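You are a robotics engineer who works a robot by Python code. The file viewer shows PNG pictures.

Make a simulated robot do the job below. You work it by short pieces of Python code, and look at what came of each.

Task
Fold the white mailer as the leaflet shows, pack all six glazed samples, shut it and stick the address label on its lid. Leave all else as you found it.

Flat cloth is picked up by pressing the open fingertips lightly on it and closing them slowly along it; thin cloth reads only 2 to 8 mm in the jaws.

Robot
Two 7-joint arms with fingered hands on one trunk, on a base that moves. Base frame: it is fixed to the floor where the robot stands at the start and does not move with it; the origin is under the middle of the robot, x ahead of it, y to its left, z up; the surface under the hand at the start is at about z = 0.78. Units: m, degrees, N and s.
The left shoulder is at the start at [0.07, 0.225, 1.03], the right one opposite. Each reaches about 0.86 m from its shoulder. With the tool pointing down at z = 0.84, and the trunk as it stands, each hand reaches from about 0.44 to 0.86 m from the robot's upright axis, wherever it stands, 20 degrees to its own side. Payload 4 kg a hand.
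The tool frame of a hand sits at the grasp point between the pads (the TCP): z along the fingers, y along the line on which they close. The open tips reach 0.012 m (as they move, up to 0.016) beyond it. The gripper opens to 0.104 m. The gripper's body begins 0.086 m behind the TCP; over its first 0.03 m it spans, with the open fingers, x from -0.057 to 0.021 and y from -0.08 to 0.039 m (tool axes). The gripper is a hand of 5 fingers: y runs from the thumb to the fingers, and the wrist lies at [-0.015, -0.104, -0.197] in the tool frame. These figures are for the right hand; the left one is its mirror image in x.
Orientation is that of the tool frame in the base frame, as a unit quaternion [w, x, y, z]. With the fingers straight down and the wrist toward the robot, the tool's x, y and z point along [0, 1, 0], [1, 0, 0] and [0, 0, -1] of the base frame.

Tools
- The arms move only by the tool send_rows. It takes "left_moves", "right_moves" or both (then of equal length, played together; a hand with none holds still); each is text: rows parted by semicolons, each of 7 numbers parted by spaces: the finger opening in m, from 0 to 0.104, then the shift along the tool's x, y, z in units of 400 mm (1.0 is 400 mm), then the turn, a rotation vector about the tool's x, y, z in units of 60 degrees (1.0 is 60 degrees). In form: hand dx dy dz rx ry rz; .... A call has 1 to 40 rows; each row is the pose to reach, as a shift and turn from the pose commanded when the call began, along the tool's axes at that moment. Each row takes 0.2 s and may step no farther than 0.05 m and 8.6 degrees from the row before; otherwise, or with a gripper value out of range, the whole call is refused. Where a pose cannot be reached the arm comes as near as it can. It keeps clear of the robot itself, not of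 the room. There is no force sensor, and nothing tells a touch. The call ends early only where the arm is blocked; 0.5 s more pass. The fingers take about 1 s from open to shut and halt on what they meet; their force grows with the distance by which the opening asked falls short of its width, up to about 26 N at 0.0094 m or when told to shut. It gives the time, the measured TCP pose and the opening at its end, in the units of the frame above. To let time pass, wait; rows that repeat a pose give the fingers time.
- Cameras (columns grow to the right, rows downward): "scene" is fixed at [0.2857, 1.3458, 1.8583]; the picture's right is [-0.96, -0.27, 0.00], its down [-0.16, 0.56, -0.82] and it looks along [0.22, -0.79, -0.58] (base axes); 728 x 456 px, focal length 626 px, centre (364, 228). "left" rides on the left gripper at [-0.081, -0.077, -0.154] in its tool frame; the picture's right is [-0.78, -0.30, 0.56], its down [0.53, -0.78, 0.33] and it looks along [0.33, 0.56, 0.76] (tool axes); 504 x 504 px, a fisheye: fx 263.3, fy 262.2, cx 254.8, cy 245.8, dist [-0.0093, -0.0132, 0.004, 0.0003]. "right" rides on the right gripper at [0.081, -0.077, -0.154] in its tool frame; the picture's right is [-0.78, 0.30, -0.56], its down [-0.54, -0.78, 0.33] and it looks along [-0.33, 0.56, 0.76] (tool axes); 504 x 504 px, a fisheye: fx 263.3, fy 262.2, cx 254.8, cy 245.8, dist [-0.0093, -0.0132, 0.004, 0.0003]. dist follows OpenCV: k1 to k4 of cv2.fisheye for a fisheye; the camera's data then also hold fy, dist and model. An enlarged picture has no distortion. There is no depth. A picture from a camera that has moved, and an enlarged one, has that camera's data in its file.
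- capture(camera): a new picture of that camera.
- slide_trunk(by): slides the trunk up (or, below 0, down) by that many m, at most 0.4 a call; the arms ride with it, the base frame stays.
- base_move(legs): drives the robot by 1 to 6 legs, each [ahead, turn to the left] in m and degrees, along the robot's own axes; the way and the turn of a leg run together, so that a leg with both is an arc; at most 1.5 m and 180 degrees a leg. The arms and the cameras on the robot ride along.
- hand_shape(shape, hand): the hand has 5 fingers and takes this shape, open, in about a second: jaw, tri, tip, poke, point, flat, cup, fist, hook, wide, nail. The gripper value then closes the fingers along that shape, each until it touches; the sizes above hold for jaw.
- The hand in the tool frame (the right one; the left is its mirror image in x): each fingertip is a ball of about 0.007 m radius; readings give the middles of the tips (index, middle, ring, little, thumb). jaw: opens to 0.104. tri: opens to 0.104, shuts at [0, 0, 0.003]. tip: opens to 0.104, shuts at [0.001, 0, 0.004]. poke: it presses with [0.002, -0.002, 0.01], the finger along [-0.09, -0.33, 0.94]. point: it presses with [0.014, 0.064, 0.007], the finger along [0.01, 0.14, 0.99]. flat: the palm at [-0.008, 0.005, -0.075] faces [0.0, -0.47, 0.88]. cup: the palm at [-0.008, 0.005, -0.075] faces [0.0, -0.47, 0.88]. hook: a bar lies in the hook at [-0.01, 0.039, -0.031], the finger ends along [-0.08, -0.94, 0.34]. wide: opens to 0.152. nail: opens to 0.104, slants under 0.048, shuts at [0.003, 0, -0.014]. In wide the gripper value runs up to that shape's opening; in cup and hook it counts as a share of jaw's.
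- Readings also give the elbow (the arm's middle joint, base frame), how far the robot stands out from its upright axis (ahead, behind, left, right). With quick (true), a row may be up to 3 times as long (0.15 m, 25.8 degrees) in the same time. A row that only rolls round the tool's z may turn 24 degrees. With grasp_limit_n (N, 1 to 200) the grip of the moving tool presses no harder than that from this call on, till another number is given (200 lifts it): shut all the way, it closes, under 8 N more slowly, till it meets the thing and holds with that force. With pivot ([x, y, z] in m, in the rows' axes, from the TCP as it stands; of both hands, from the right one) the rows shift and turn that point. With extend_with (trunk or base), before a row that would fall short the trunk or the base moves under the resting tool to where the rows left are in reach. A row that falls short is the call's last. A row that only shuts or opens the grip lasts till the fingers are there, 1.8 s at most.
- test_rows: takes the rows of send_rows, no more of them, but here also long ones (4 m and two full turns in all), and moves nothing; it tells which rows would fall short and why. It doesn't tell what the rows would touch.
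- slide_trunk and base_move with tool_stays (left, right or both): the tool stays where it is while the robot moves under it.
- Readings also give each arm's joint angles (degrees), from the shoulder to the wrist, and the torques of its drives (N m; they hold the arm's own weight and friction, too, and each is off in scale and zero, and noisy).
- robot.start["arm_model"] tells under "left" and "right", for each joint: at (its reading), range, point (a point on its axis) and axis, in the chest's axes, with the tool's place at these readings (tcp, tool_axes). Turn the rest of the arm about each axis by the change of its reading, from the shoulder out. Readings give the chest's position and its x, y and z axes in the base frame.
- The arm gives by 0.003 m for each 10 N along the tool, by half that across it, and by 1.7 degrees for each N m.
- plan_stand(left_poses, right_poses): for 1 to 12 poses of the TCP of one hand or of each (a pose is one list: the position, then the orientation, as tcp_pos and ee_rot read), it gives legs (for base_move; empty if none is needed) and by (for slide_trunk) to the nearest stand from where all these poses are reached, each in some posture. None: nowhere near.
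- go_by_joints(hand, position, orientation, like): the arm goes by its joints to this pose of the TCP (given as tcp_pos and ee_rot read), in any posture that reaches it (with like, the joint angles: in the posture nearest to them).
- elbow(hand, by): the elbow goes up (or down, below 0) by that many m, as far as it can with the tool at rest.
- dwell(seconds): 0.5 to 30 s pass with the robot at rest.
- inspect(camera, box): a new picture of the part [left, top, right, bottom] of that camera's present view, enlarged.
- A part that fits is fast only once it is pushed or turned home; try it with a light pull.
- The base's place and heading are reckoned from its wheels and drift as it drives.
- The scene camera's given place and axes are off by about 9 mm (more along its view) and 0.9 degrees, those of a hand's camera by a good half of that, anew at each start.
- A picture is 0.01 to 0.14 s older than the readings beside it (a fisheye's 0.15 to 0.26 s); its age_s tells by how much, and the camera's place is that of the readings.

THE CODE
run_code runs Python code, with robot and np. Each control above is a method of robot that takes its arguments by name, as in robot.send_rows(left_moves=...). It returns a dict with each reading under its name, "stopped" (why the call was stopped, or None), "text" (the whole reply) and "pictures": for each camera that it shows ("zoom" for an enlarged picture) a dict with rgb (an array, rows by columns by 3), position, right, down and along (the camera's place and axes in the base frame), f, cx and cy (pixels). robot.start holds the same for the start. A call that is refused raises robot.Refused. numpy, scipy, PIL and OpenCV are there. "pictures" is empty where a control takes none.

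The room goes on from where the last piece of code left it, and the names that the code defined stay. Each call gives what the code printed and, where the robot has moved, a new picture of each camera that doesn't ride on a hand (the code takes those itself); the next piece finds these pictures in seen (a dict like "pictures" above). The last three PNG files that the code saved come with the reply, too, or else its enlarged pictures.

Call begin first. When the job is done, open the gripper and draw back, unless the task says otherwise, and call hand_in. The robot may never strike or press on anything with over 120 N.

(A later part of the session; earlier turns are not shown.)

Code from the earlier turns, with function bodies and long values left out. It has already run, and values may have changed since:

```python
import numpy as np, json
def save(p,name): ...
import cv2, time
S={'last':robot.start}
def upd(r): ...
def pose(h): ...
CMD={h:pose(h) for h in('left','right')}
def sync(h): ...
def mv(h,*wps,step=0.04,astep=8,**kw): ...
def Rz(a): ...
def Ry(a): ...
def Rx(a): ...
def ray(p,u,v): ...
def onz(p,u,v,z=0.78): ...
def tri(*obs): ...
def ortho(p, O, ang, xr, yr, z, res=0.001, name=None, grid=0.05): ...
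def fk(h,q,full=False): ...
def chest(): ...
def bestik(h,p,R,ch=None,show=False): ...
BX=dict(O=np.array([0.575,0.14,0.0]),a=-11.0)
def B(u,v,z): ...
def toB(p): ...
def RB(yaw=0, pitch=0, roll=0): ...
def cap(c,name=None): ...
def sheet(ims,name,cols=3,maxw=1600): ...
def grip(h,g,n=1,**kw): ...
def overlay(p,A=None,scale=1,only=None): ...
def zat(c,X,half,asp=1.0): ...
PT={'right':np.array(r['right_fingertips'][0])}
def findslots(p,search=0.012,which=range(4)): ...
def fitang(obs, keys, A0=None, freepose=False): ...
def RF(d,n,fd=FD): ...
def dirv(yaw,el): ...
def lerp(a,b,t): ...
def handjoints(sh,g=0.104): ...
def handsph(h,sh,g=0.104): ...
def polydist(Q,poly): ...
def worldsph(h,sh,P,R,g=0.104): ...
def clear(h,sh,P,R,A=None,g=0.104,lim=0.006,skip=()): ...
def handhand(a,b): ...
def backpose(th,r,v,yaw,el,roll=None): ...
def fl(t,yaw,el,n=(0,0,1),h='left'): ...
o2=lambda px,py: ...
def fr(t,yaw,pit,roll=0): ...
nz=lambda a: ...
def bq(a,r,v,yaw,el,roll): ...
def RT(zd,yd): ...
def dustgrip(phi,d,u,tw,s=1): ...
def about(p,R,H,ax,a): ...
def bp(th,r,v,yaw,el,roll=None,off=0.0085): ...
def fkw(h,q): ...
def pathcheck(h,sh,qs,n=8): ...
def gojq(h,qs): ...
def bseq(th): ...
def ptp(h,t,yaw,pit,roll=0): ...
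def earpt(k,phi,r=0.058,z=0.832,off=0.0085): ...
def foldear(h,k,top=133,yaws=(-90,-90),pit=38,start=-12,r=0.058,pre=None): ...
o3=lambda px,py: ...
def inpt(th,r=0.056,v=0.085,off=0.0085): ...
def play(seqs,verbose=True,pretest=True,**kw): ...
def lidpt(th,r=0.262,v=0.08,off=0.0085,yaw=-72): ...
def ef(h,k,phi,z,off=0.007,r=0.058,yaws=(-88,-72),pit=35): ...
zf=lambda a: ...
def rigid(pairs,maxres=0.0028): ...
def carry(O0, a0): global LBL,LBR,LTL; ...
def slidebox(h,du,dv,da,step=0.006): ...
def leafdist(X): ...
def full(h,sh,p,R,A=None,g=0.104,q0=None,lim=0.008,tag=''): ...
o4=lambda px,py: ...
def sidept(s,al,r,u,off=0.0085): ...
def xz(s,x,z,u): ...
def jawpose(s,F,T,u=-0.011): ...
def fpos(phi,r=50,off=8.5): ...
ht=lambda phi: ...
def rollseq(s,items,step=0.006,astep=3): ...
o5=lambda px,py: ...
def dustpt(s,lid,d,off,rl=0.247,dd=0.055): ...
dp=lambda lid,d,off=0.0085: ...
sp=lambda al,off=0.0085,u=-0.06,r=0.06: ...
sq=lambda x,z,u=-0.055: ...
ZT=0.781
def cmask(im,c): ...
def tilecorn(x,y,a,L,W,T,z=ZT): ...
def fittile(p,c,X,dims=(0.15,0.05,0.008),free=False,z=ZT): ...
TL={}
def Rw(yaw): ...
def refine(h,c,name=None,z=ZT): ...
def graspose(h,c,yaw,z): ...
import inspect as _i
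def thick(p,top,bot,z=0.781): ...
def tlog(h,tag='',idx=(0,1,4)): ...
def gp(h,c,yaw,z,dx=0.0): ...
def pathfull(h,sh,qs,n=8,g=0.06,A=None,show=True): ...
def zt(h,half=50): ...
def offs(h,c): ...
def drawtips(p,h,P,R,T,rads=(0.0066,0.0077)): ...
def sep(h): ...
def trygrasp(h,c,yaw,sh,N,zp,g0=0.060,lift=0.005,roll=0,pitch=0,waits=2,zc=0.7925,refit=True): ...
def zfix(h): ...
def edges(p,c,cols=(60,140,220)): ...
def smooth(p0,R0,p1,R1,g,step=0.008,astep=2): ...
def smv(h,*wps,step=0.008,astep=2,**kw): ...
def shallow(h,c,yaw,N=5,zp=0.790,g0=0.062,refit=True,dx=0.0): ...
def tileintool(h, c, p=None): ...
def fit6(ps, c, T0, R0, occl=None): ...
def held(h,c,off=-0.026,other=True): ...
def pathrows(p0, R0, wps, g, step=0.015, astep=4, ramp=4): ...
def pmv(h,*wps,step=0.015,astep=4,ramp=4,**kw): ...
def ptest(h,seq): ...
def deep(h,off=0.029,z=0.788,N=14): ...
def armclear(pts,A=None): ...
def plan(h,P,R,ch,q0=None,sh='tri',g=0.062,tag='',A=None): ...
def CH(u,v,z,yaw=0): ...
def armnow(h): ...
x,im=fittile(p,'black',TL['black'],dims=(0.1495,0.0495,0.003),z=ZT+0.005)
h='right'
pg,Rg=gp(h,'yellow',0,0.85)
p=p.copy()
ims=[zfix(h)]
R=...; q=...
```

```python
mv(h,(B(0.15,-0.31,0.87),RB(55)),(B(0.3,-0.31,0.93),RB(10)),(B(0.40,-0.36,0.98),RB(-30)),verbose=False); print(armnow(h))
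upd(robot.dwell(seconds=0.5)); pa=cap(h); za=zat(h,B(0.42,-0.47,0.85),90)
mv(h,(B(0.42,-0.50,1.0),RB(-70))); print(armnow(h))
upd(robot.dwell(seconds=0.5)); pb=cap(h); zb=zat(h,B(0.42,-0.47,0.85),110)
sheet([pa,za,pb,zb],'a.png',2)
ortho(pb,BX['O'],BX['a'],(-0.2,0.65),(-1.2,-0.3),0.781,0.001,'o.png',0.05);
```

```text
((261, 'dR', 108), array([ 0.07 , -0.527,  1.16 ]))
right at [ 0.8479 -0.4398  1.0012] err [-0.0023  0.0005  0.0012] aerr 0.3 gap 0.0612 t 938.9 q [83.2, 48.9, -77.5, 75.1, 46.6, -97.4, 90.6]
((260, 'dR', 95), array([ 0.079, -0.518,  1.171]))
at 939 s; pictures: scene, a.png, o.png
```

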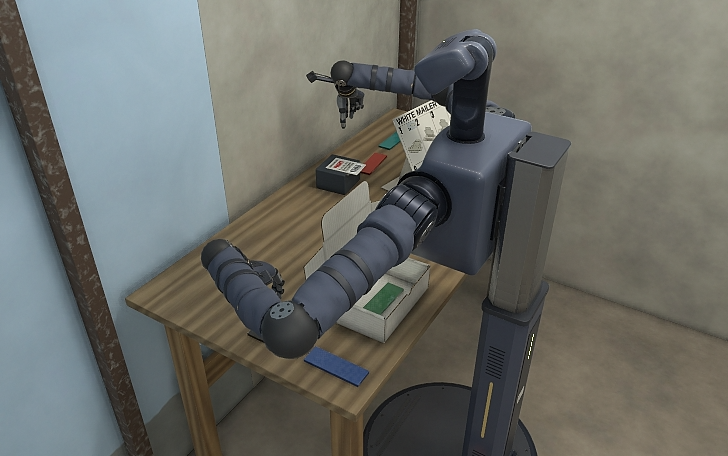

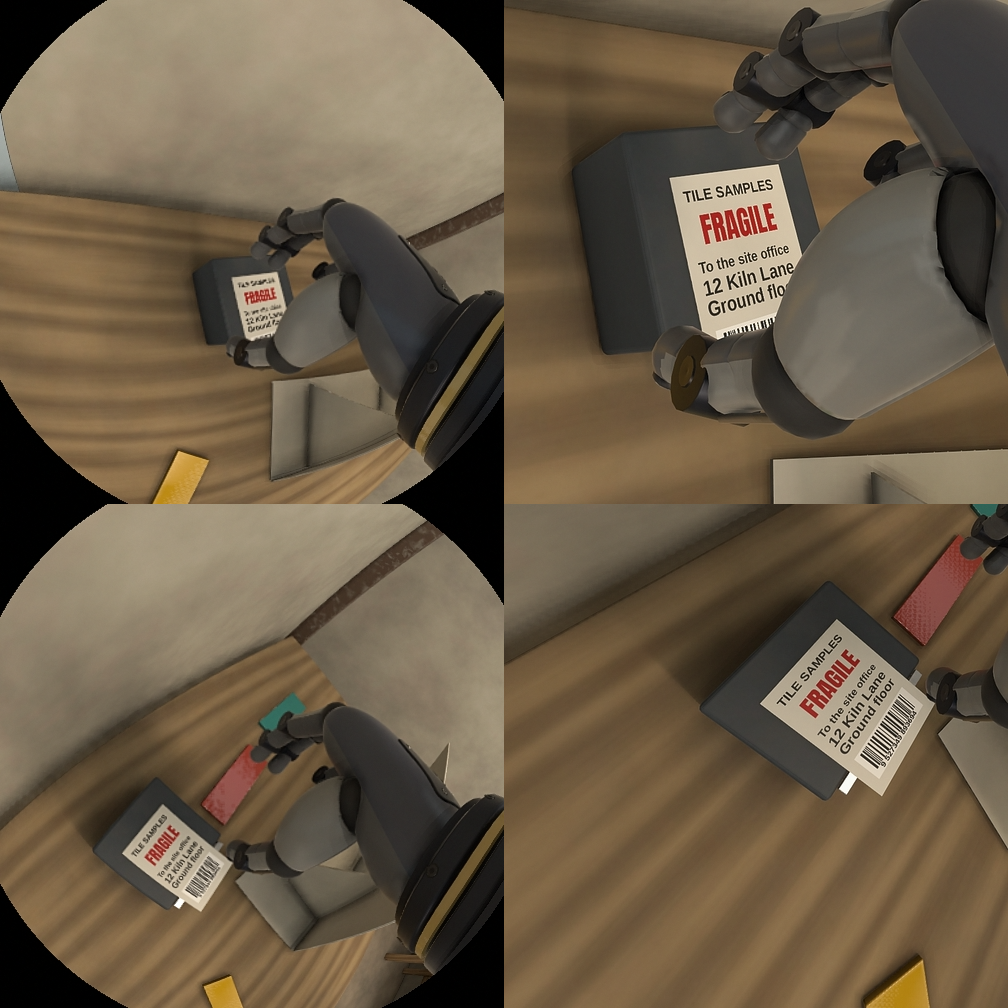

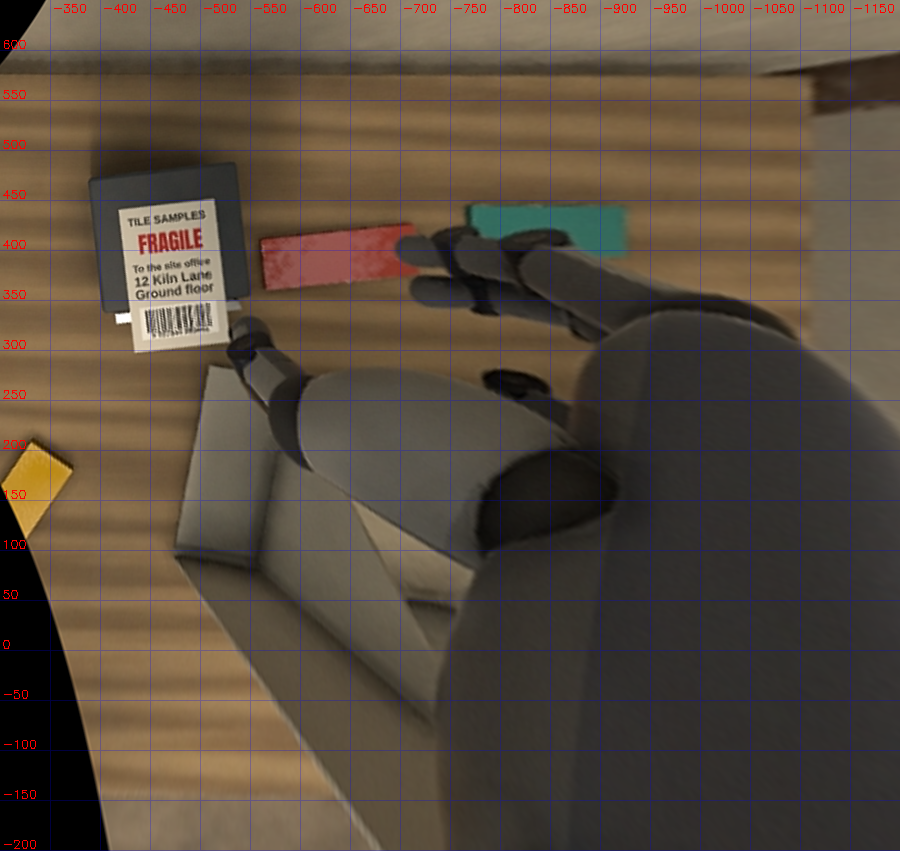

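```python
LAB={'pa':za,'pb':zb}
X=tri([(za,(165,177)),(zb,(256,198))]) if False else None
mv(h,(B(0.40,-0.40,1.0),RB(-40)),(B(0.25,-0.32,1.0),RB(10)),(B(0.2,-0.31,0.99),RB(60)),verbose=False); print(armnow(h))
upd(robot.dwell(seconds=0.5)); pr=cap('right'); pl=cap('left'); sc=cap('scene')
sheet([{'rgb':cv2.resize(np.asarray(pl['rgb']),None,fx=1.5,fy=1.5)},{'rgb':cv2.resize(np.asarray(pr['rgb']),None,fx=1.5,fy=1.5)}],'a.png',2)
save({'rgb':cv2.resize(np.asarray(pb['rgb']),None,fx=2,fy=2)},'b.png')
```

```text
((270, 'dR', 148), array([-0.082, -0.605,  1.176]))
at 944 s; pictures: scene, a.png, b.png
```

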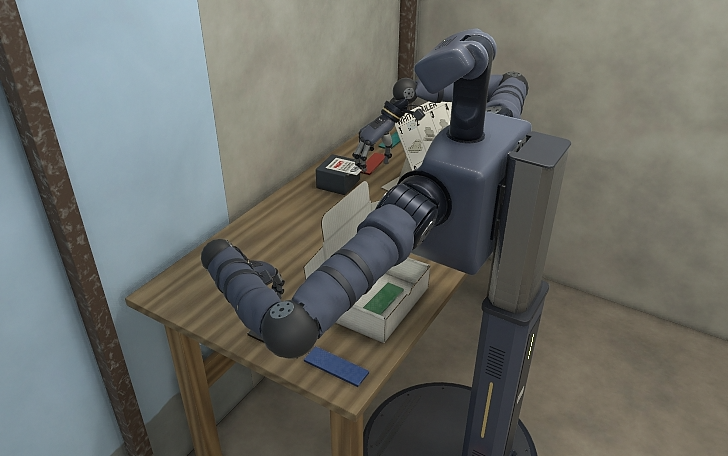

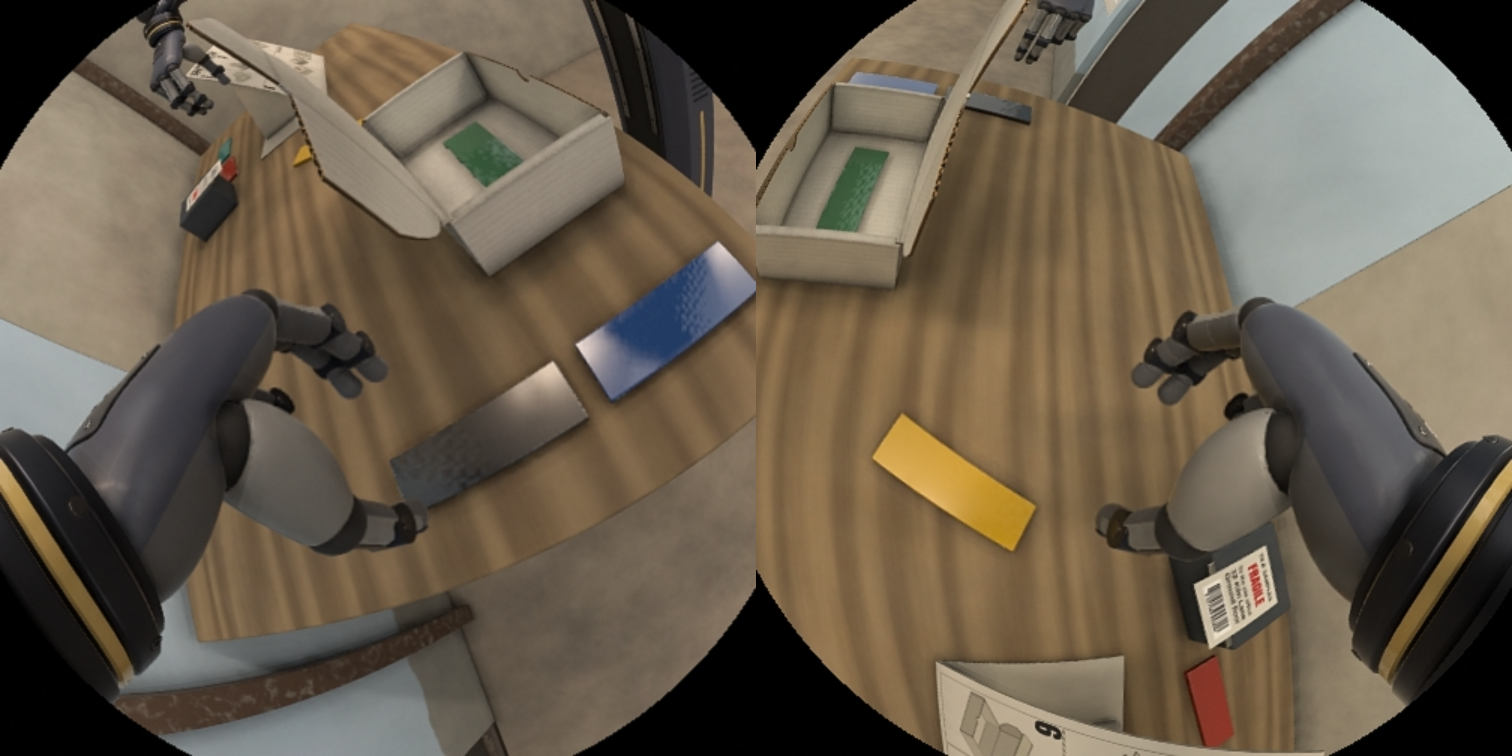

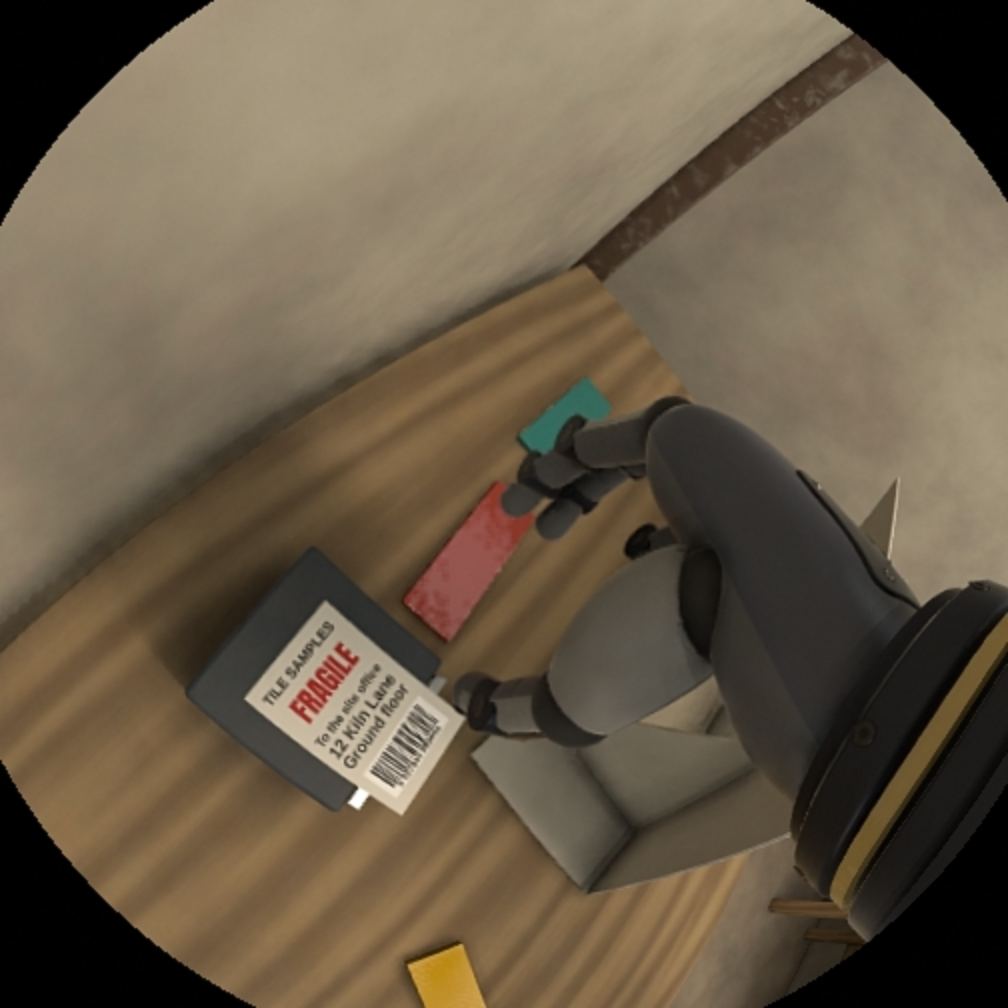

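```python
for uv in [(560,270),(640,302),(726,335)]: print('wall',toB(onz(sc,*uv,0.0)))
for uv in [(559,149),(398,109),(355,413),(127,299)]: print('table',toB(onz(sc,*uv,0.781)))
# column: front-left vertical edge seen by the scene and by the left camera (plan view intersection)
def planx(a,b):
    (o1,d1),(o2,d2)=ray(*a),ray(*b); t=np.linalg.solve(np.stack([d1[:2],-d2[:2]],1),(o2-o1)[:2]); return toB(o1+t[0]*d1),toB(o2+t[1]*d2)
print('col',planx((sc,478,340),(pl,655/1.5,80/1.5)), toB(chest()[0]))
c,C=chest(); pts=fk('right',S['last']['right_joint angles'],True)[2]; print(np.round(pts,3))
r=upd(robot.base_move(legs=[[-0.21,0]])); sync('left'); sync('right'); print(r['stopped'],toB(chest()[0]),r['robot x, y, heading'])
upd(robot.dwell(seconds=0.5)); pl=cap('left'); pr=cap('right')
sheet([{'rgb':overlay(pl,scale=1.5)},{'rgb':overlay(pr,scale=1.5)}],'a.png',2)
```

```text
wall [-0.1832 -1.4293  0.    ]
wall [-0.5615 -1.3908 -0.    ]
wall [-0.9176 -1.3636  0.    ]
table [-0.1354 -1.1099  0.781 ]
table [ 0.5609 -1.1096  0.781 ]
table [-0.1345  0.3365  0.781 ]
table [0.5798 0.3388 0.781 ]
col (array([-0.2746, -0.0078,  0.7825]), array([-0.2746, -0.0078,  0.7581])) [-0.2165 -0.056   1.1922]
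[[ 0.07  -0.155  0.   ]
 [ 0.07  -0.225  0.   ]
 [ 0.085 -0.323 -0.005]
 [ 0.141 -0.547 -0.016]
 [ 0.226 -0.493 -0.014]
 [ 0.379 -0.348 -0.007]
 [ 0.395 -0.319 -0.05 ]]
None [-0.4207 -0.0535  1.1939] [0.1603, 0.2161, -16.3]
at 946 s; pictures: scene, a.png
```

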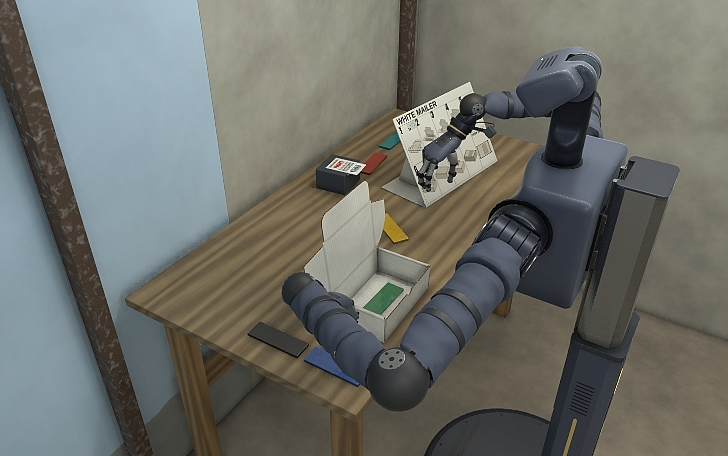

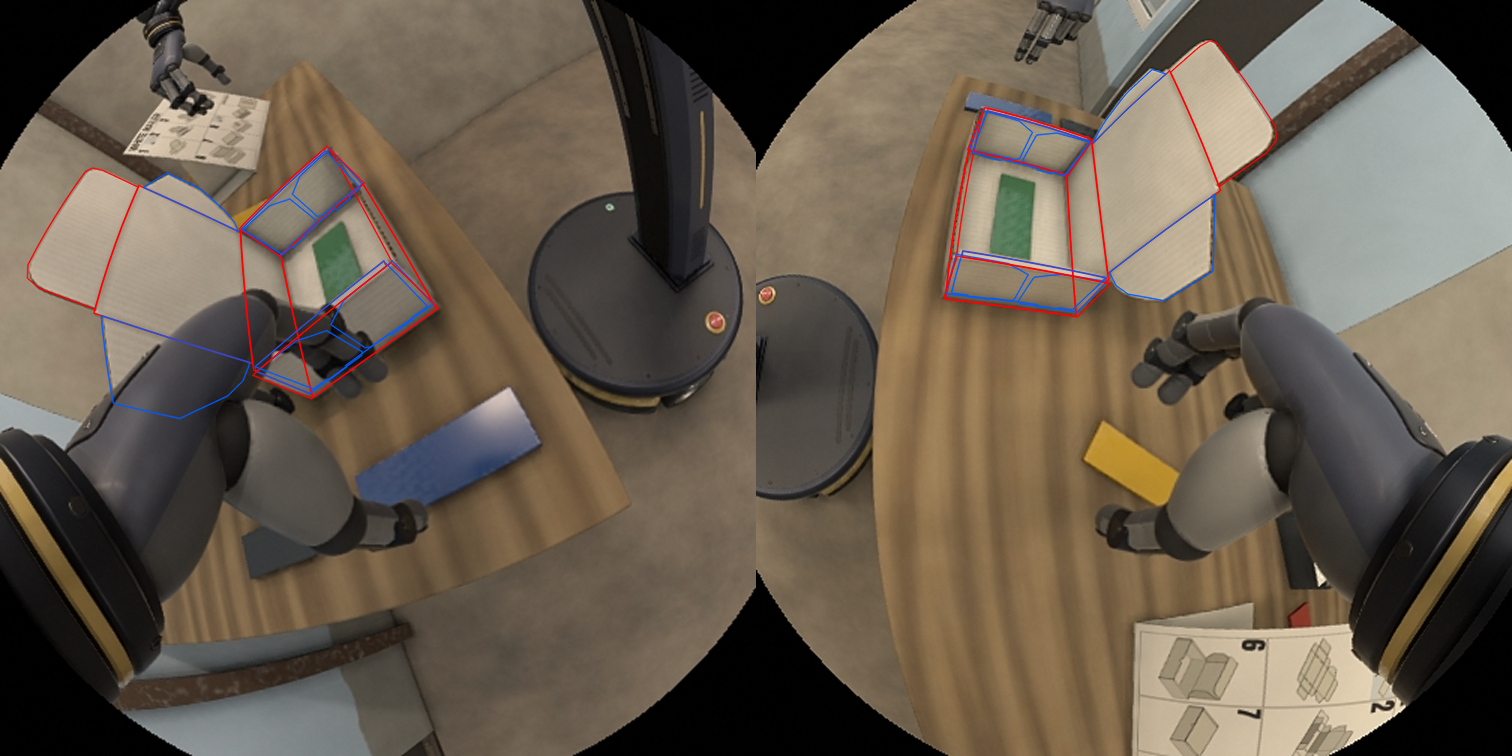

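```python
h='left'; q=None
for P,R in [(B(-0.04,0.245,0.792),RB(-90)),(B(-0.158,0.24,0.788),RB(-96)),(B(-0.07,0.235,0.803),RB(-70)),(B(-0.01,0.215,0.805),RB(0)),(B(0,0.215,0.893),RB(0)),(B(0,-0.028,0.893),RB(0)),(B(0,-0.028,0.8),RB(0)),(B(0.14,0.245,0.792),RB(-90))]: q=plan(h,P,R,chest(),q)
p=zat(h,np.r_[TL['blue'][:2],0.787],75); x,im=fittile(p,'blue',TL['blue'],dims=(0.1495,0.0495,0.003),z=ZT+0.005); print(toB(np.r_[x[:2],0]),x[2]-BX['a']); save({'rgb':im},'a.png')
```

```text
[-0.04   0.245  0.792] [ 14  69 -36 105 101 -62 -76] m39 arm(box,leaf) (173, 'dL', 814) handleaf 678 elb [-0.3   0.47  1.07] {}
 [-0.158  0.24   0.788] [ -6  88 -37 122 108 -42 -85] m22 arm(box,leaf) (213, 'sL', 825) handleaf 703 elb [-0.33  0.5   1.16] {}
 [-0.07   0.235  0.803] [  1  81 -34 118  96 -39 -53] m25 arm(box,leaf) (212, 'dL', 820) handleaf 678 elb [-0.33  0.49  1.13] {}
 [-0.01   0.215  0.805] [ -3  58 -26 130  19 -66  53] m14 arm(box,leaf) (136, 'sL', 725) handleaf 643 elb [-0.34  0.45  1.01] {}
 [-0.     0.215  0.893] [  9  65 -24 137  34 -77  54] m6 arm(box,leaf) (198, 'tuck', 746) handleaf 664 elb [-0.3   0.46  1.05] {}
 [-0.    -0.028  0.893] [  41   21  -65  127   13 -110   71] m5 arm(box,leaf) (103, 'sL', 535) handleaf 452 elb [-0.13  0.27  0.96] {'lid': ('midP', 27)}
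 [-0.    -0.028  0.8  ] [ 35  24 -73 118   5 -95  75] m20 arm(box,leaf) (72, 'sL', 504) handleaf 423 elb [-0.17  0.29  0.94] {'base': ('midD', 4), 'front': ('thB', 29), 'back': ('midP', 17), 'lid': ('midP', 23)}
 [0.14  0.245 0.792] [ 58  47 -70  61 111 -71 -89] m43 arm(box,leaf) (134, 'dL', 797) handleaf 666 elb [-0.14  0.4   1.07] {}
blue [  0.6218   0.3991 -15.3888] med px 1.7
[-0.0246  0.2477  0.    ] 0.13023605911706326
at 946 s; pictures: a.png
```

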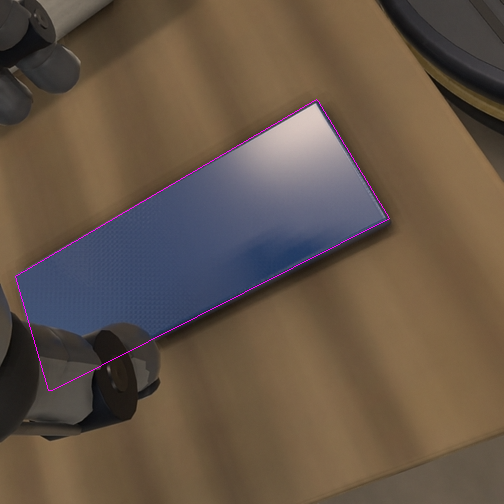

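```python
TL['blue']=x
for ch in [CH(-0.45,-0.053,1.22),CH(-0.42,-0.053,1.25),CH(-0.47,-0.053,1.19)]:
    q=None; print()
    for P,R in [(B(-0.158,0.24,0.788),RB(-96)),(B(-0.01,0.215,0.805),RB(0)),(B(0,0.215,0.893),RB(0)),(B(0,-0.028,0.893),RB(0)),(B(0.10,0.245,0.792),RB(-90))]: q=plan(h,P,R,ch,q)
```

```text
[-0.158  0.24   0.788] [  2  77 -40 114 102 -51 -83] m29 arm(box,leaf) (213, 'sL', 830) handleaf 703 elb [-0.36  0.49  1.13] {}
 [-0.01   0.215  0.805] [  0  50 -26 121  18 -65  45] m22 arm(box,leaf) (136, 'sL', 725) handleaf 643 elb [-0.36  0.42  1.  ] {}
 [-0.     0.215  0.893] [ 11  56 -25 129  30 -77  47] m14 arm(box,leaf) (198, 'tuck', 746) handleaf 664 elb [-0.33  0.44  1.03] {}
 [-0.    -0.028  0.893] [  32   17  -57  120    5 -103   59] m11 arm(box,leaf) (114, 'sL', 535) handleaf 452 elb [-0.2   0.25  0.95] {'lid': ('midP', 27)}
 [0.1   0.245 0.792] [ 48  43 -54  60 100 -75 -89] m40 arm(box,leaf) (129, 'dL', 798) handleaf 664 elb [-0.19  0.39  1.06] {}

 [-0.158  0.24   0.788] [ -2  77 -43 114 101 -44 -87] m30 arm(box,leaf) (213, 'sL', 830) handleaf 703 elb [-0.34  0.49  1.16] {}
 [-0.01   0.215  0.805] [-10  45 -21 122  13 -62  42] m22 arm(box,leaf) (136, 'sL', 725) handleaf 643 elb [-0.37  0.4   1.01] {}
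 [-0.     0.215  0.893] [ -2  52 -18 132  23 -74  44] m12 arm(box,leaf) (198, 'tuck', 746) handleaf 664 elb [-0.34  0.43  1.04] {}
 [-0.    -0.028  0.893] [  16   11  -49  122   -9 -100   48] m14 arm(box,leaf) (122, 'sL', 535) handleaf 452 elb [-0.25  0.22  0.94] {'lid': ('midP', 27)}
 [0.1   0.245 0.792] [ 38  43 -46  65  95 -74 -89] m40 arm(box,leaf) (129, 'dL', 798) handleaf 664 elb [-0.18  0.39  1.06] {}

 [-0.158  0.24   0.788] [  6  77 -38 115 103 -56 -80] m28 arm(box,leaf) (213, 'sL', 830) handleaf 703 elb [-0.38  0.49  1.11] {}
 [-0.01   0.215  0.805] [  9  53 -30 122  23 -68  47] m22 arm(box,leaf) (136, 'sL', 725) handleaf 643 elb [-0.35  0.43  0.99] {}
 [-0.     0.215  0.893] [ 21  58 -30 128  35 -79  48] m16 arm(box,leaf) (198, 'tuck', 746) handleaf 664 elb [-0.32  0.45  1.02] {}
 [-0.    -0.028  0.893] [  47   21  -65  118   19 -103   70] m12 arm(box,leaf) (123, 'sL', 535) handleaf 452 elb [-0.16  0.27  0.98] {'lid': ('midP', 27)}
 [0.1   0.245 0.792] [ 55  43 -62  57 105 -75 -88] m39 arm(box,leaf) (129, 'dL', 798) handleaf 664 elb [-0.19  0.38  1.05] {}
at 946 s; pictures: none, as the robot has not moved
```

```python
upd(robot.slide_trunk(by=0.05)); sync('left'); sync('right')
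mv(h,(B(-0.025,0.25,0.87),RB(-90)),verbose=False)
shallow(h,'blue',-90,refit=False); z1=zfix(h)
p,R=CMD[h]; p=p.copy(); p[2]=0.792
pmv(h,(p,R),(B(-0.07,0.24,0.792),RB(-96)),(B(-0.125,0.24,0.792),RB(-96)),step=0.008,astep=2)
upd(robot.dwell(seconds=0.5)); pr=cap(h); print(toB(pose(h)[0]),sep(h))
im=ortho(pr,BX['O'],BX['a'],(-0.23,-0.03),(0.14,0.34),0.788,0.000397,None,0.02)
im2=ortho(pr,BX['O'],BX['a'],(-0.23,-0.03),(0.14,0.34),0.781,0.000397,None,0.02)
sheet([{'rgb':im[:504,:504]},{'rgb':im2[:504,:504]},zfix(h)],'a.png',3)
```

```text
down tcpz 10.4 tipz [6.3 7.  7.4] tool [[-9.8, 38.2, 4.1], [9.6, 38.3, 3.5], [0.7, -38.8, 2.9]] gap 0.063
   F [ 0.5 -0.1  2.4]
shut tcpz 10.9 tipz [6.8 8.3 7.5] tool [[-8.1, 29.7, 4.1], [8.8, 31.7, 2.6], [-0.2, -31.3, 3.4]] gap 0.0481
   F [-1.1  0.8  3.7] sep 61.0
left at [0.5237 0.4176 0.7923] err [ 0.0007 -0.0009  0.0003] aerr 0.5 gap 0.0469 t 956.9 q [0.0, 74.6, -38.6, 111.4, 100.5, -50.3, -84.6]
[-0.1241  0.2394  0.7923] 61.0
at 957 s; pictures: scene, a.png
```

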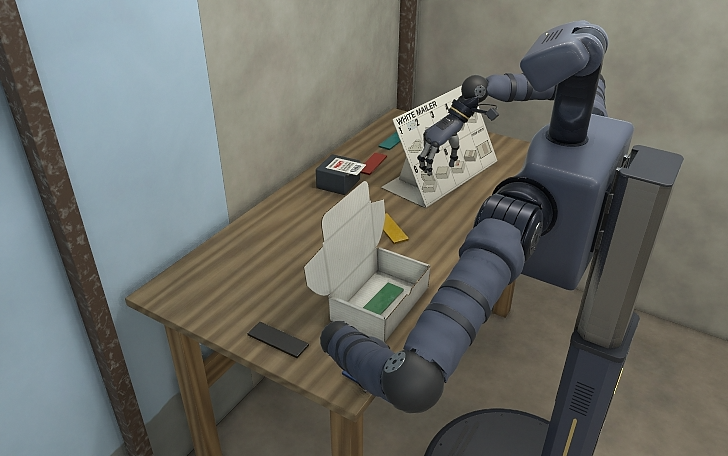

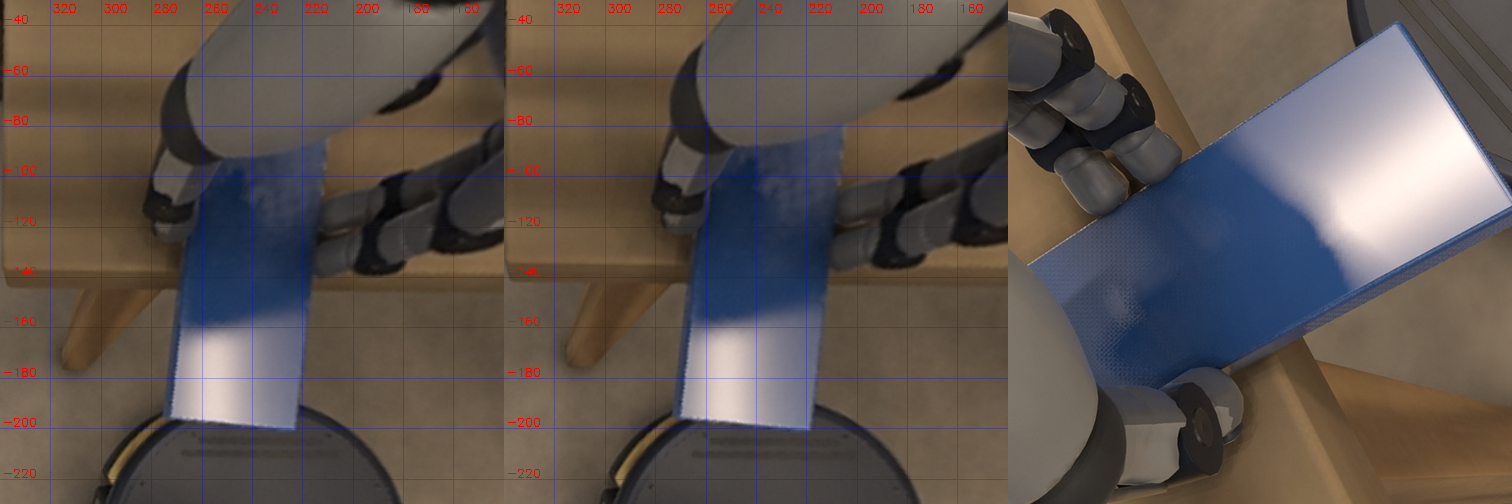

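```python
pd,R,off=deep(h,0.028)
part1=[(pd+[0,0,0.010],R),(B(-0.08,0.235,0.803),RB(-75)),(B(-0.02,0.21,0.805),RB(-2))]
part2=[(B(-0.01,0.21,0.893),RB(-2)),(B(-0.002,-off,0.893),RB(-2)),(B(-0.001,-off,0.812),RB(-2))]
ok=ptest(h,pathrows(*CMD[h],part1+part2,0.0)); print(ok); assert ok
ps=[zfix(h)]
pmv(h,*part1)
ps.append(zfix(h)); sheet(ps,'a.png',2); print(sep(h))
```

```text
down tcpz 7.3 tipz [3.3 4.  5.1] tool [[-9.1, 38.2, 3.9], [8.8, 39.1, 3.3], [0.2, -40.8, 2.2]] gap 0.0635
   F [ 0.7 -0.3 -1.4] [[-0.1653, 0.206, 0.7843], [-0.1476, 0.2034, 0.785], [-0.1482, 0.2837, 0.7861]]
shut tcpz 7.0 tipz [3.  2.6 3.8] tool [[-8.9, 28.4, 3.9], [9.4, 28.5, 4.4], [-0.5, -30.7, 3.2]] gap 0.0447
   F [ 0.7 -0.6 -1.1] sep 59.1 off 0.028
True
left at [0.617  0.3618 0.8064] err [0.0008 0.0003 0.0014] aerr 0.3 gap 0.0 t 970.2 q [-11.6, 48.5, -20.7, 124.0, 13.9, -60.6, 43.2]
5.8999999999999995
at 970 s; pictures: scene, a.png
```

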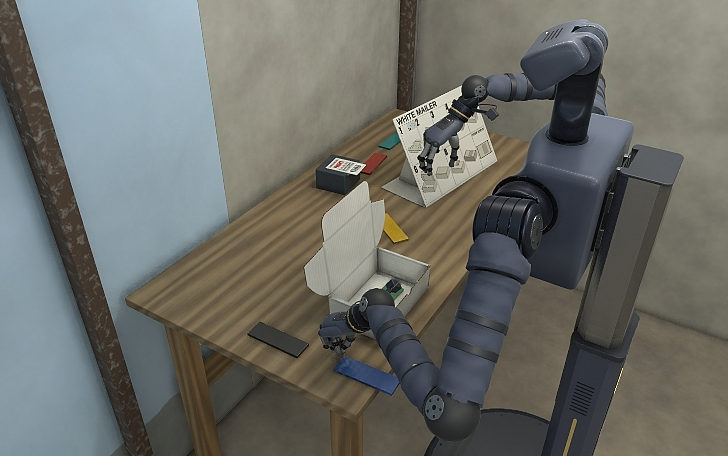

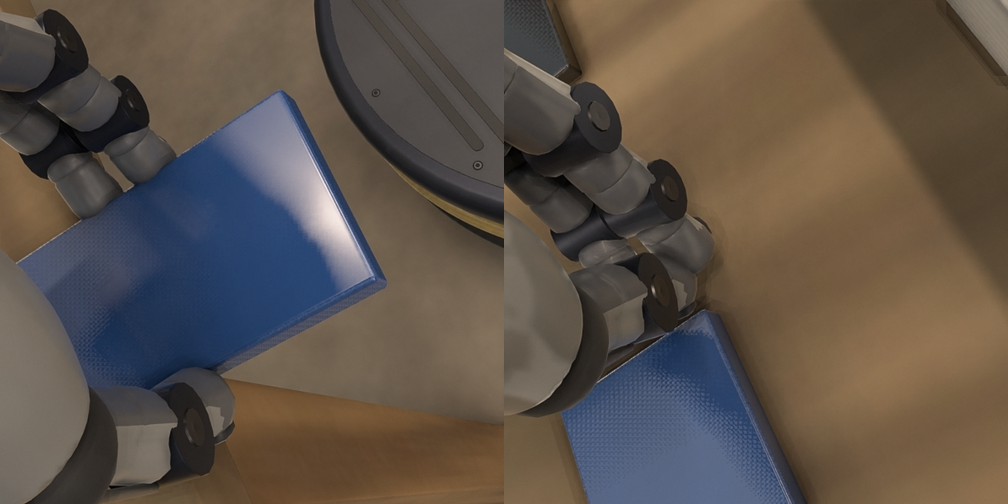

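```python
p,R=CMD[h]; mv(h,(p+[0,0,0.07],R),verbose=False); grip(h,0.062,3,verbose=False,grasp_limit_n=200)
mv(h,(B(-0.08,0.24,0.88),RB(-85)),verbose=False); upd(robot.dwell(seconds=0.5))
p=zat(h,B(-0.11,0.23,0.787),100); x,im=fittile(p,'blue',np.r_[B(-0.11,0.23,0)[:2],0],dims=(0.1495,0.0495,0.003),z=ZT+0.005); print(toB(np.r_[x[:2],0]),x[2]-BX['a'])
im2=ortho(p,BX['O'],BX['a'],(-0.22,0.0),(0.12,0.34),0.788,0.000436,None,0.02)
sheet([{'rgb':im},{'rgb':im2[:504,:504]}],'a.png',2)
```

```text
blue [  0.5451   0.4042 -12.7957] med px 0.8
[-0.0999  0.2321  0.    ] 2.723321451438064
at 976 s; pictures: scene, a.png
```

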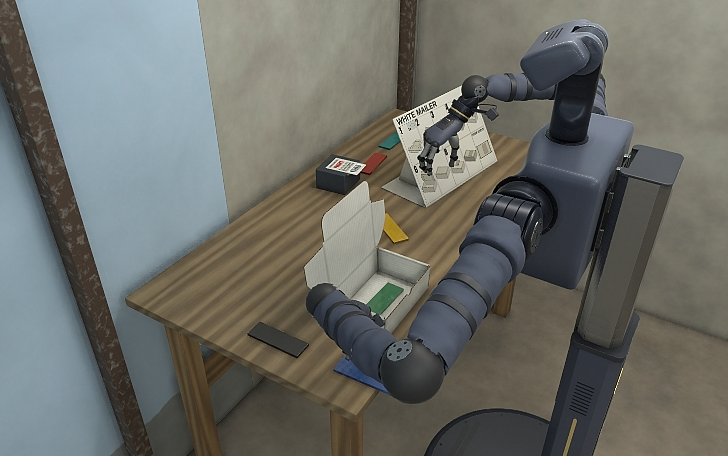

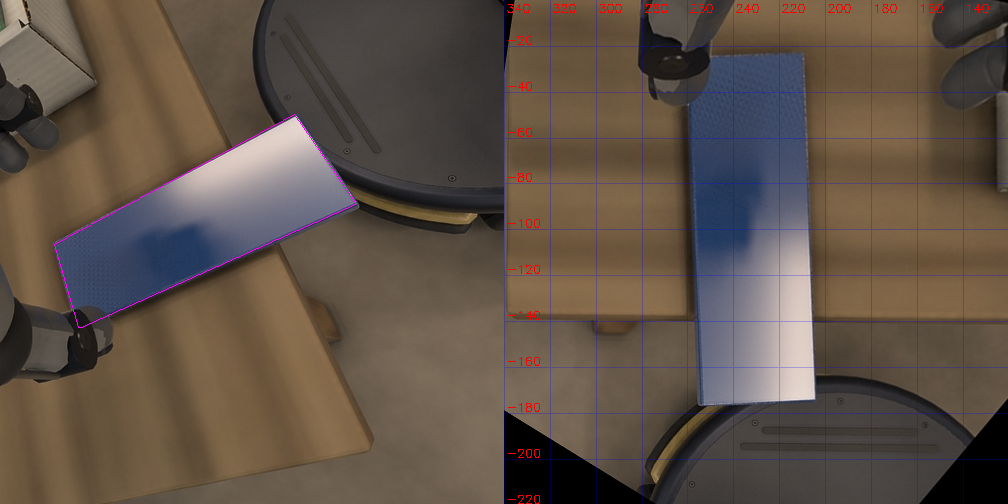

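```python
TL['blue']=x
mv(h,(B(0.10,0.25,0.90),RB(-90)),verbose=False); upd(robot.dwell(seconds=0.5))
pk=zat(h,B(0.10,0.245,0.787),105)
im2=ortho(pk,BX['O'],BX['a'],(0.0,0.22),(0.13,0.35),0.7885,0.000436,None,0.02)
shallow(h,'blue',-90,refit=False); z1=zfix(h)
sheet([pk,{'rgb':im2[:504,:504]},z1],'a.png',3)
```

```text
down tcpz 11.3 tipz [7.7 8.2 8.2] tool [[-9.6, 39.1, 3.6], [9.2, 38.3, 3.2], [0.1, -39.8, 3.0]] gap 0.0631
   F [-2.2  2.1  6. ]
shut tcpz 11.3 tipz [6.7 7.8 8.1] tool [[-8.9, 29.0, 4.7], [9.2, 29.3, 3.6], [-0.1, -32.3, 3.1]] gap 0.0455
   F [ 0.4 -0.5  3.4] sep 61.3
at 983 s; pictures: scene, a.png
```

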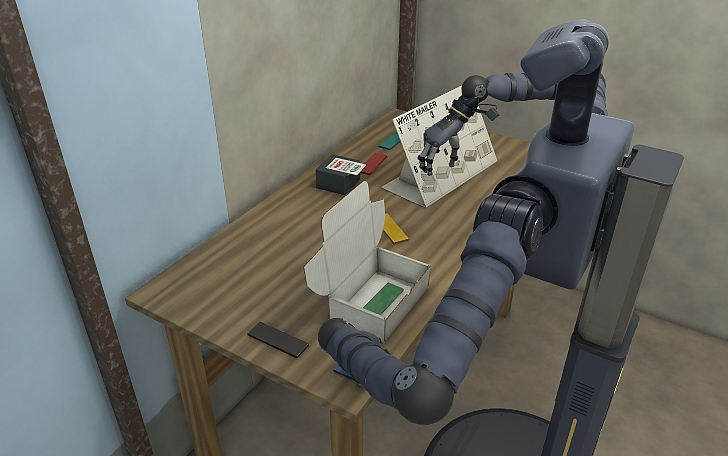

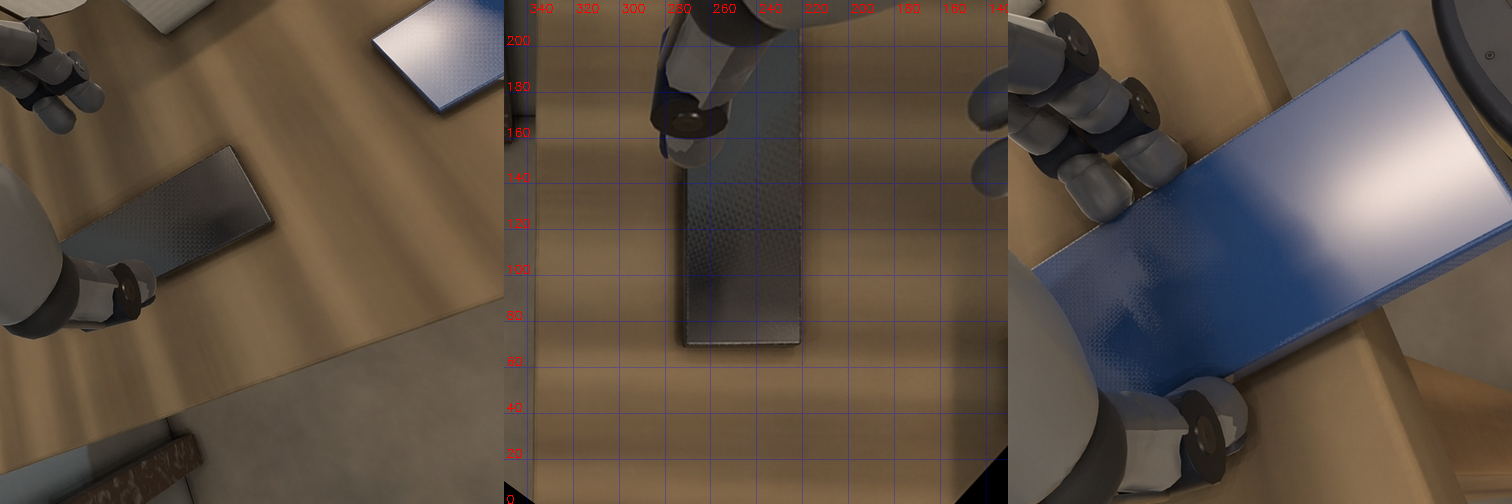

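```python
def tiltR(R,th,dirdeg=0):
    # raise the side that points along dirdeg (box frame) by th degrees
    A=Rz(BX['a']+dirdeg); return A@Ry(-th)@A.T@R
p,R=CMD[h]; p=p.copy(); p[2]=0.792
pmv(h,(p,R),(B(-0.06,0.246,0.792),RB(-90)),(B(-0.015,0.246,0.792),RB(-90)),step=0.006,astep=2); print(sep(h)); ims=[zfix(h)]
pmv(h,(B(-0.015,0.246,0.7995),tiltR(RB(-90),5.5)),step=0.002,astep=1,ramp=2); print(sep(h)); ims.append(zfix(h)); tlog(h)
ims.append(zat('scene',B(0.03,0.246,0.79),38)); ims.append(zat('right',B(0.03,0.246,0.79),42))
sheet(ims[:2],'a.png',2); sheet(ims[2:3],'b.png',1)
```

```text
left at [0.632  0.3954 0.7925] err [0.0014 0.0005 0.0005] aerr 0.4 gap 0.0445 t 987.3 q [12.2, 56.8, -30.5, 93.4, 93.3, -68.4, -80.5]
61.300000000000004
left at [0.6305 0.3965 0.8004] err [-0.0001  0.0016  0.0009] aerr 0.3 gap 0.0364 t 989.1 q [8.0, 59.5, -28.2, 98.1, 93.0, -63.1, -82.2]
52.0
 tcpz 19.4 tipz [14.1 16.  17.1] tool [[-9.0, 23.7, 4.4], [8.4, 24.4, 4.1], [1.1, -28.3, 2.5]] gap 0.0364
at 989 s; pictures: scene, a.png, b.png
```

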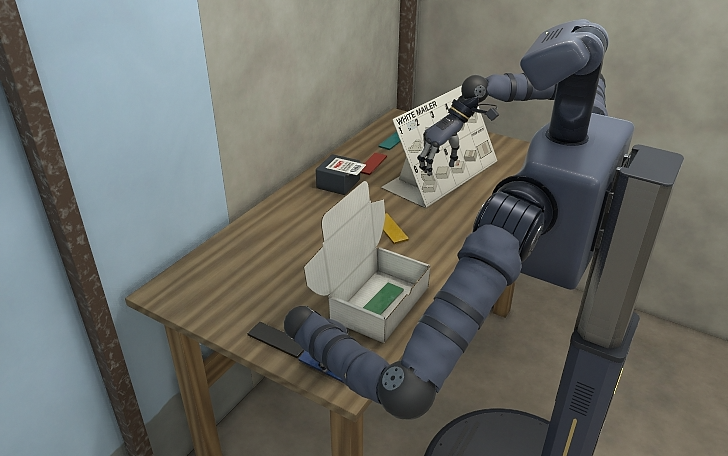

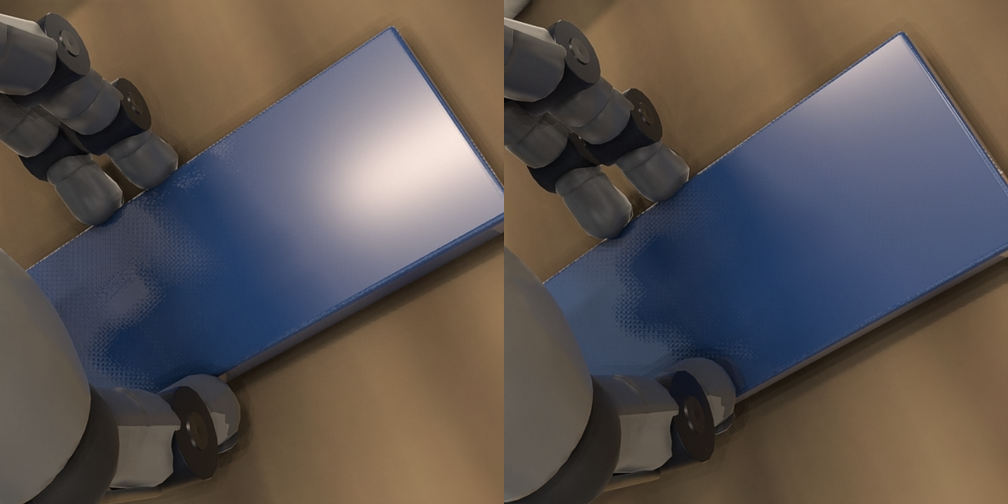

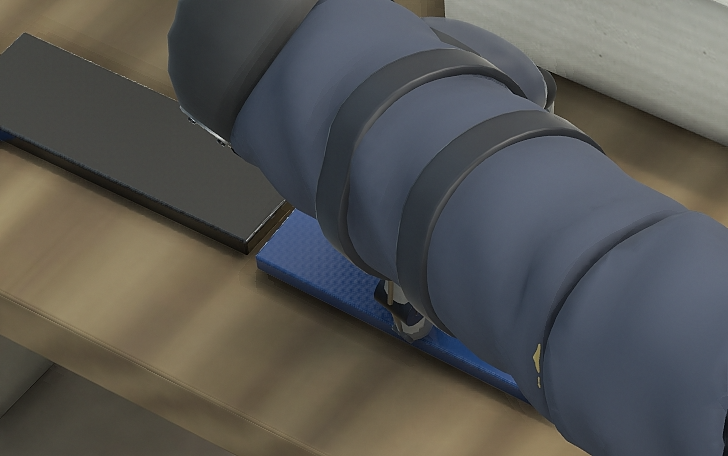

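```python
pmv(h,(B(-0.015,0.246,0.794),RB(-90)),step=0.002,astep=1,ramp=2,verbose=False)
grip(h,0.062,3,verbose=False,grasp_limit_n=200)
mv(h,(B(-0.015,0.246,0.87),RB(-90)),verbose=False)
TL['blue']=np.r_[B(-0.017,0.246,0)[:2],BX['a']]; TL['blue']=refine(h,'blue','g.png'); print(toB(np.r_[TL['blue'][:2],0]))
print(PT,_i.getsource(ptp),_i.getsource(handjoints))
def lifter(h,tip,yaw,up=0,roll=0):
    # index finger level (or tilted up), pointing along yaw; roll 0: thumb side up, palm toward the robot's side
    d=Rz(yaw)@np.array([np.cos(np.radians(up)),0,np.sin(np.radians(up))]); s=1 if h=='right' else -1
    x=np.array([0,0,s*1.0]); x-=d*(x@d); x/=np.linalg.norm(x); R=np.stack([x,np.cross(d,x),d],1)@Rz(roll*s)@Rx(8)
    R=Rz(BX['a'])@R; t=np.array([0.014*s,0.064,0.0]); return B(*tip)-R@t,R
for ch in [chest(),CH(-0.50,-0.053,1.14)]:
  print()
  for yaw in (80,60,45):
    for roll in (0,-30,30,-60):
        P,R=lifter('right',(-0.158,0.24,0.784),yaw,3,roll); o=bestik('right',P,R,ch)
        if o: print(yaw,roll,round(o[0][0]),np.round(o[0][1]),np.round(toB(o[0][2]),2),'wrist',np.round(toB(P+R@[-0.015,-0.104,-0.197]),2))
        else: print(yaw,roll,'no')
```

```text
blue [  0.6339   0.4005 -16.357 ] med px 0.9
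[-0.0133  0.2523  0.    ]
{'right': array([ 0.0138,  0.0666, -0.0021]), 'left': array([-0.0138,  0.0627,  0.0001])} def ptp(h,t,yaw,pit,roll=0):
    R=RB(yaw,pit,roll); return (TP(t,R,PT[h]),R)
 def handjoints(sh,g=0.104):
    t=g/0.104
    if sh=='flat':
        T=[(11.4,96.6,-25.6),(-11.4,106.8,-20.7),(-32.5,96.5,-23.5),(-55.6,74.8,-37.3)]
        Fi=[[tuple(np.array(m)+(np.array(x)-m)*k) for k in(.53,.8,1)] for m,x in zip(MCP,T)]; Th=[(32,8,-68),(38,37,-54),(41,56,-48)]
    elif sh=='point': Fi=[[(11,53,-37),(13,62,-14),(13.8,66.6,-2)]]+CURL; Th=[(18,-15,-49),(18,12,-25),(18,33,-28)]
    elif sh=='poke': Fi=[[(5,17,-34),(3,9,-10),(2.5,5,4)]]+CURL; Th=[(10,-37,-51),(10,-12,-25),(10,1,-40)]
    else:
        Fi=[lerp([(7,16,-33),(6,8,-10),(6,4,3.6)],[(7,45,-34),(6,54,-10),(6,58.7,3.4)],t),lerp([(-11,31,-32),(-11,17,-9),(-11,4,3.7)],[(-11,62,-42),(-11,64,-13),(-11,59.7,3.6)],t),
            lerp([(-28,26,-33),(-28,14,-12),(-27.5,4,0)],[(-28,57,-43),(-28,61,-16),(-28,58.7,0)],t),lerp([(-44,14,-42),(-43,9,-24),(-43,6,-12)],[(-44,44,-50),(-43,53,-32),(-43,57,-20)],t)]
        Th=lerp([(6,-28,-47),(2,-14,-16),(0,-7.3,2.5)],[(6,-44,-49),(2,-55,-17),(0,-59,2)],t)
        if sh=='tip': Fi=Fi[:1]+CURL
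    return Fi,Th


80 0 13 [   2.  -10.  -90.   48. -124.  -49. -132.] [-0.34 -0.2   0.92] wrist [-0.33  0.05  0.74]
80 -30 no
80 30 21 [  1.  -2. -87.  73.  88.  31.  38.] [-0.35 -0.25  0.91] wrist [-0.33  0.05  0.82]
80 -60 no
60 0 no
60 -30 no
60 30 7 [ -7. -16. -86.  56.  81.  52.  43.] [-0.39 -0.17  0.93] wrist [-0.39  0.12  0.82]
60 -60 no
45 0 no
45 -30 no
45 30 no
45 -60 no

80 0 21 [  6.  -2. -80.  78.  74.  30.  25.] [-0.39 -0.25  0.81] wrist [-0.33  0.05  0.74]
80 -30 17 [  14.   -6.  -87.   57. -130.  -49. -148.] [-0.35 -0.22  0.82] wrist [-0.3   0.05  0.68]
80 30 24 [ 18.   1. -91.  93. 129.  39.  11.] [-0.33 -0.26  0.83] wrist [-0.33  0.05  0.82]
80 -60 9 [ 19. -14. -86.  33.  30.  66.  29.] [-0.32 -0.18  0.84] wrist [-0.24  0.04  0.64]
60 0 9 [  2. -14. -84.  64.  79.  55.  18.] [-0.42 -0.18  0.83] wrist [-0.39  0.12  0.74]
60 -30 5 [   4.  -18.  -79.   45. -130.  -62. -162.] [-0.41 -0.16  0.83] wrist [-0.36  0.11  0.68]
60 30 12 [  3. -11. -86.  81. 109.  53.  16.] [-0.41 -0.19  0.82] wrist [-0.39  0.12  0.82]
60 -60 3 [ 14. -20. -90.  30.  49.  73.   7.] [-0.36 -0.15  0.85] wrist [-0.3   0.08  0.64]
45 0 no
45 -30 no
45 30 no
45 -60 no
at 994 s; pictures: scene, g.png
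```

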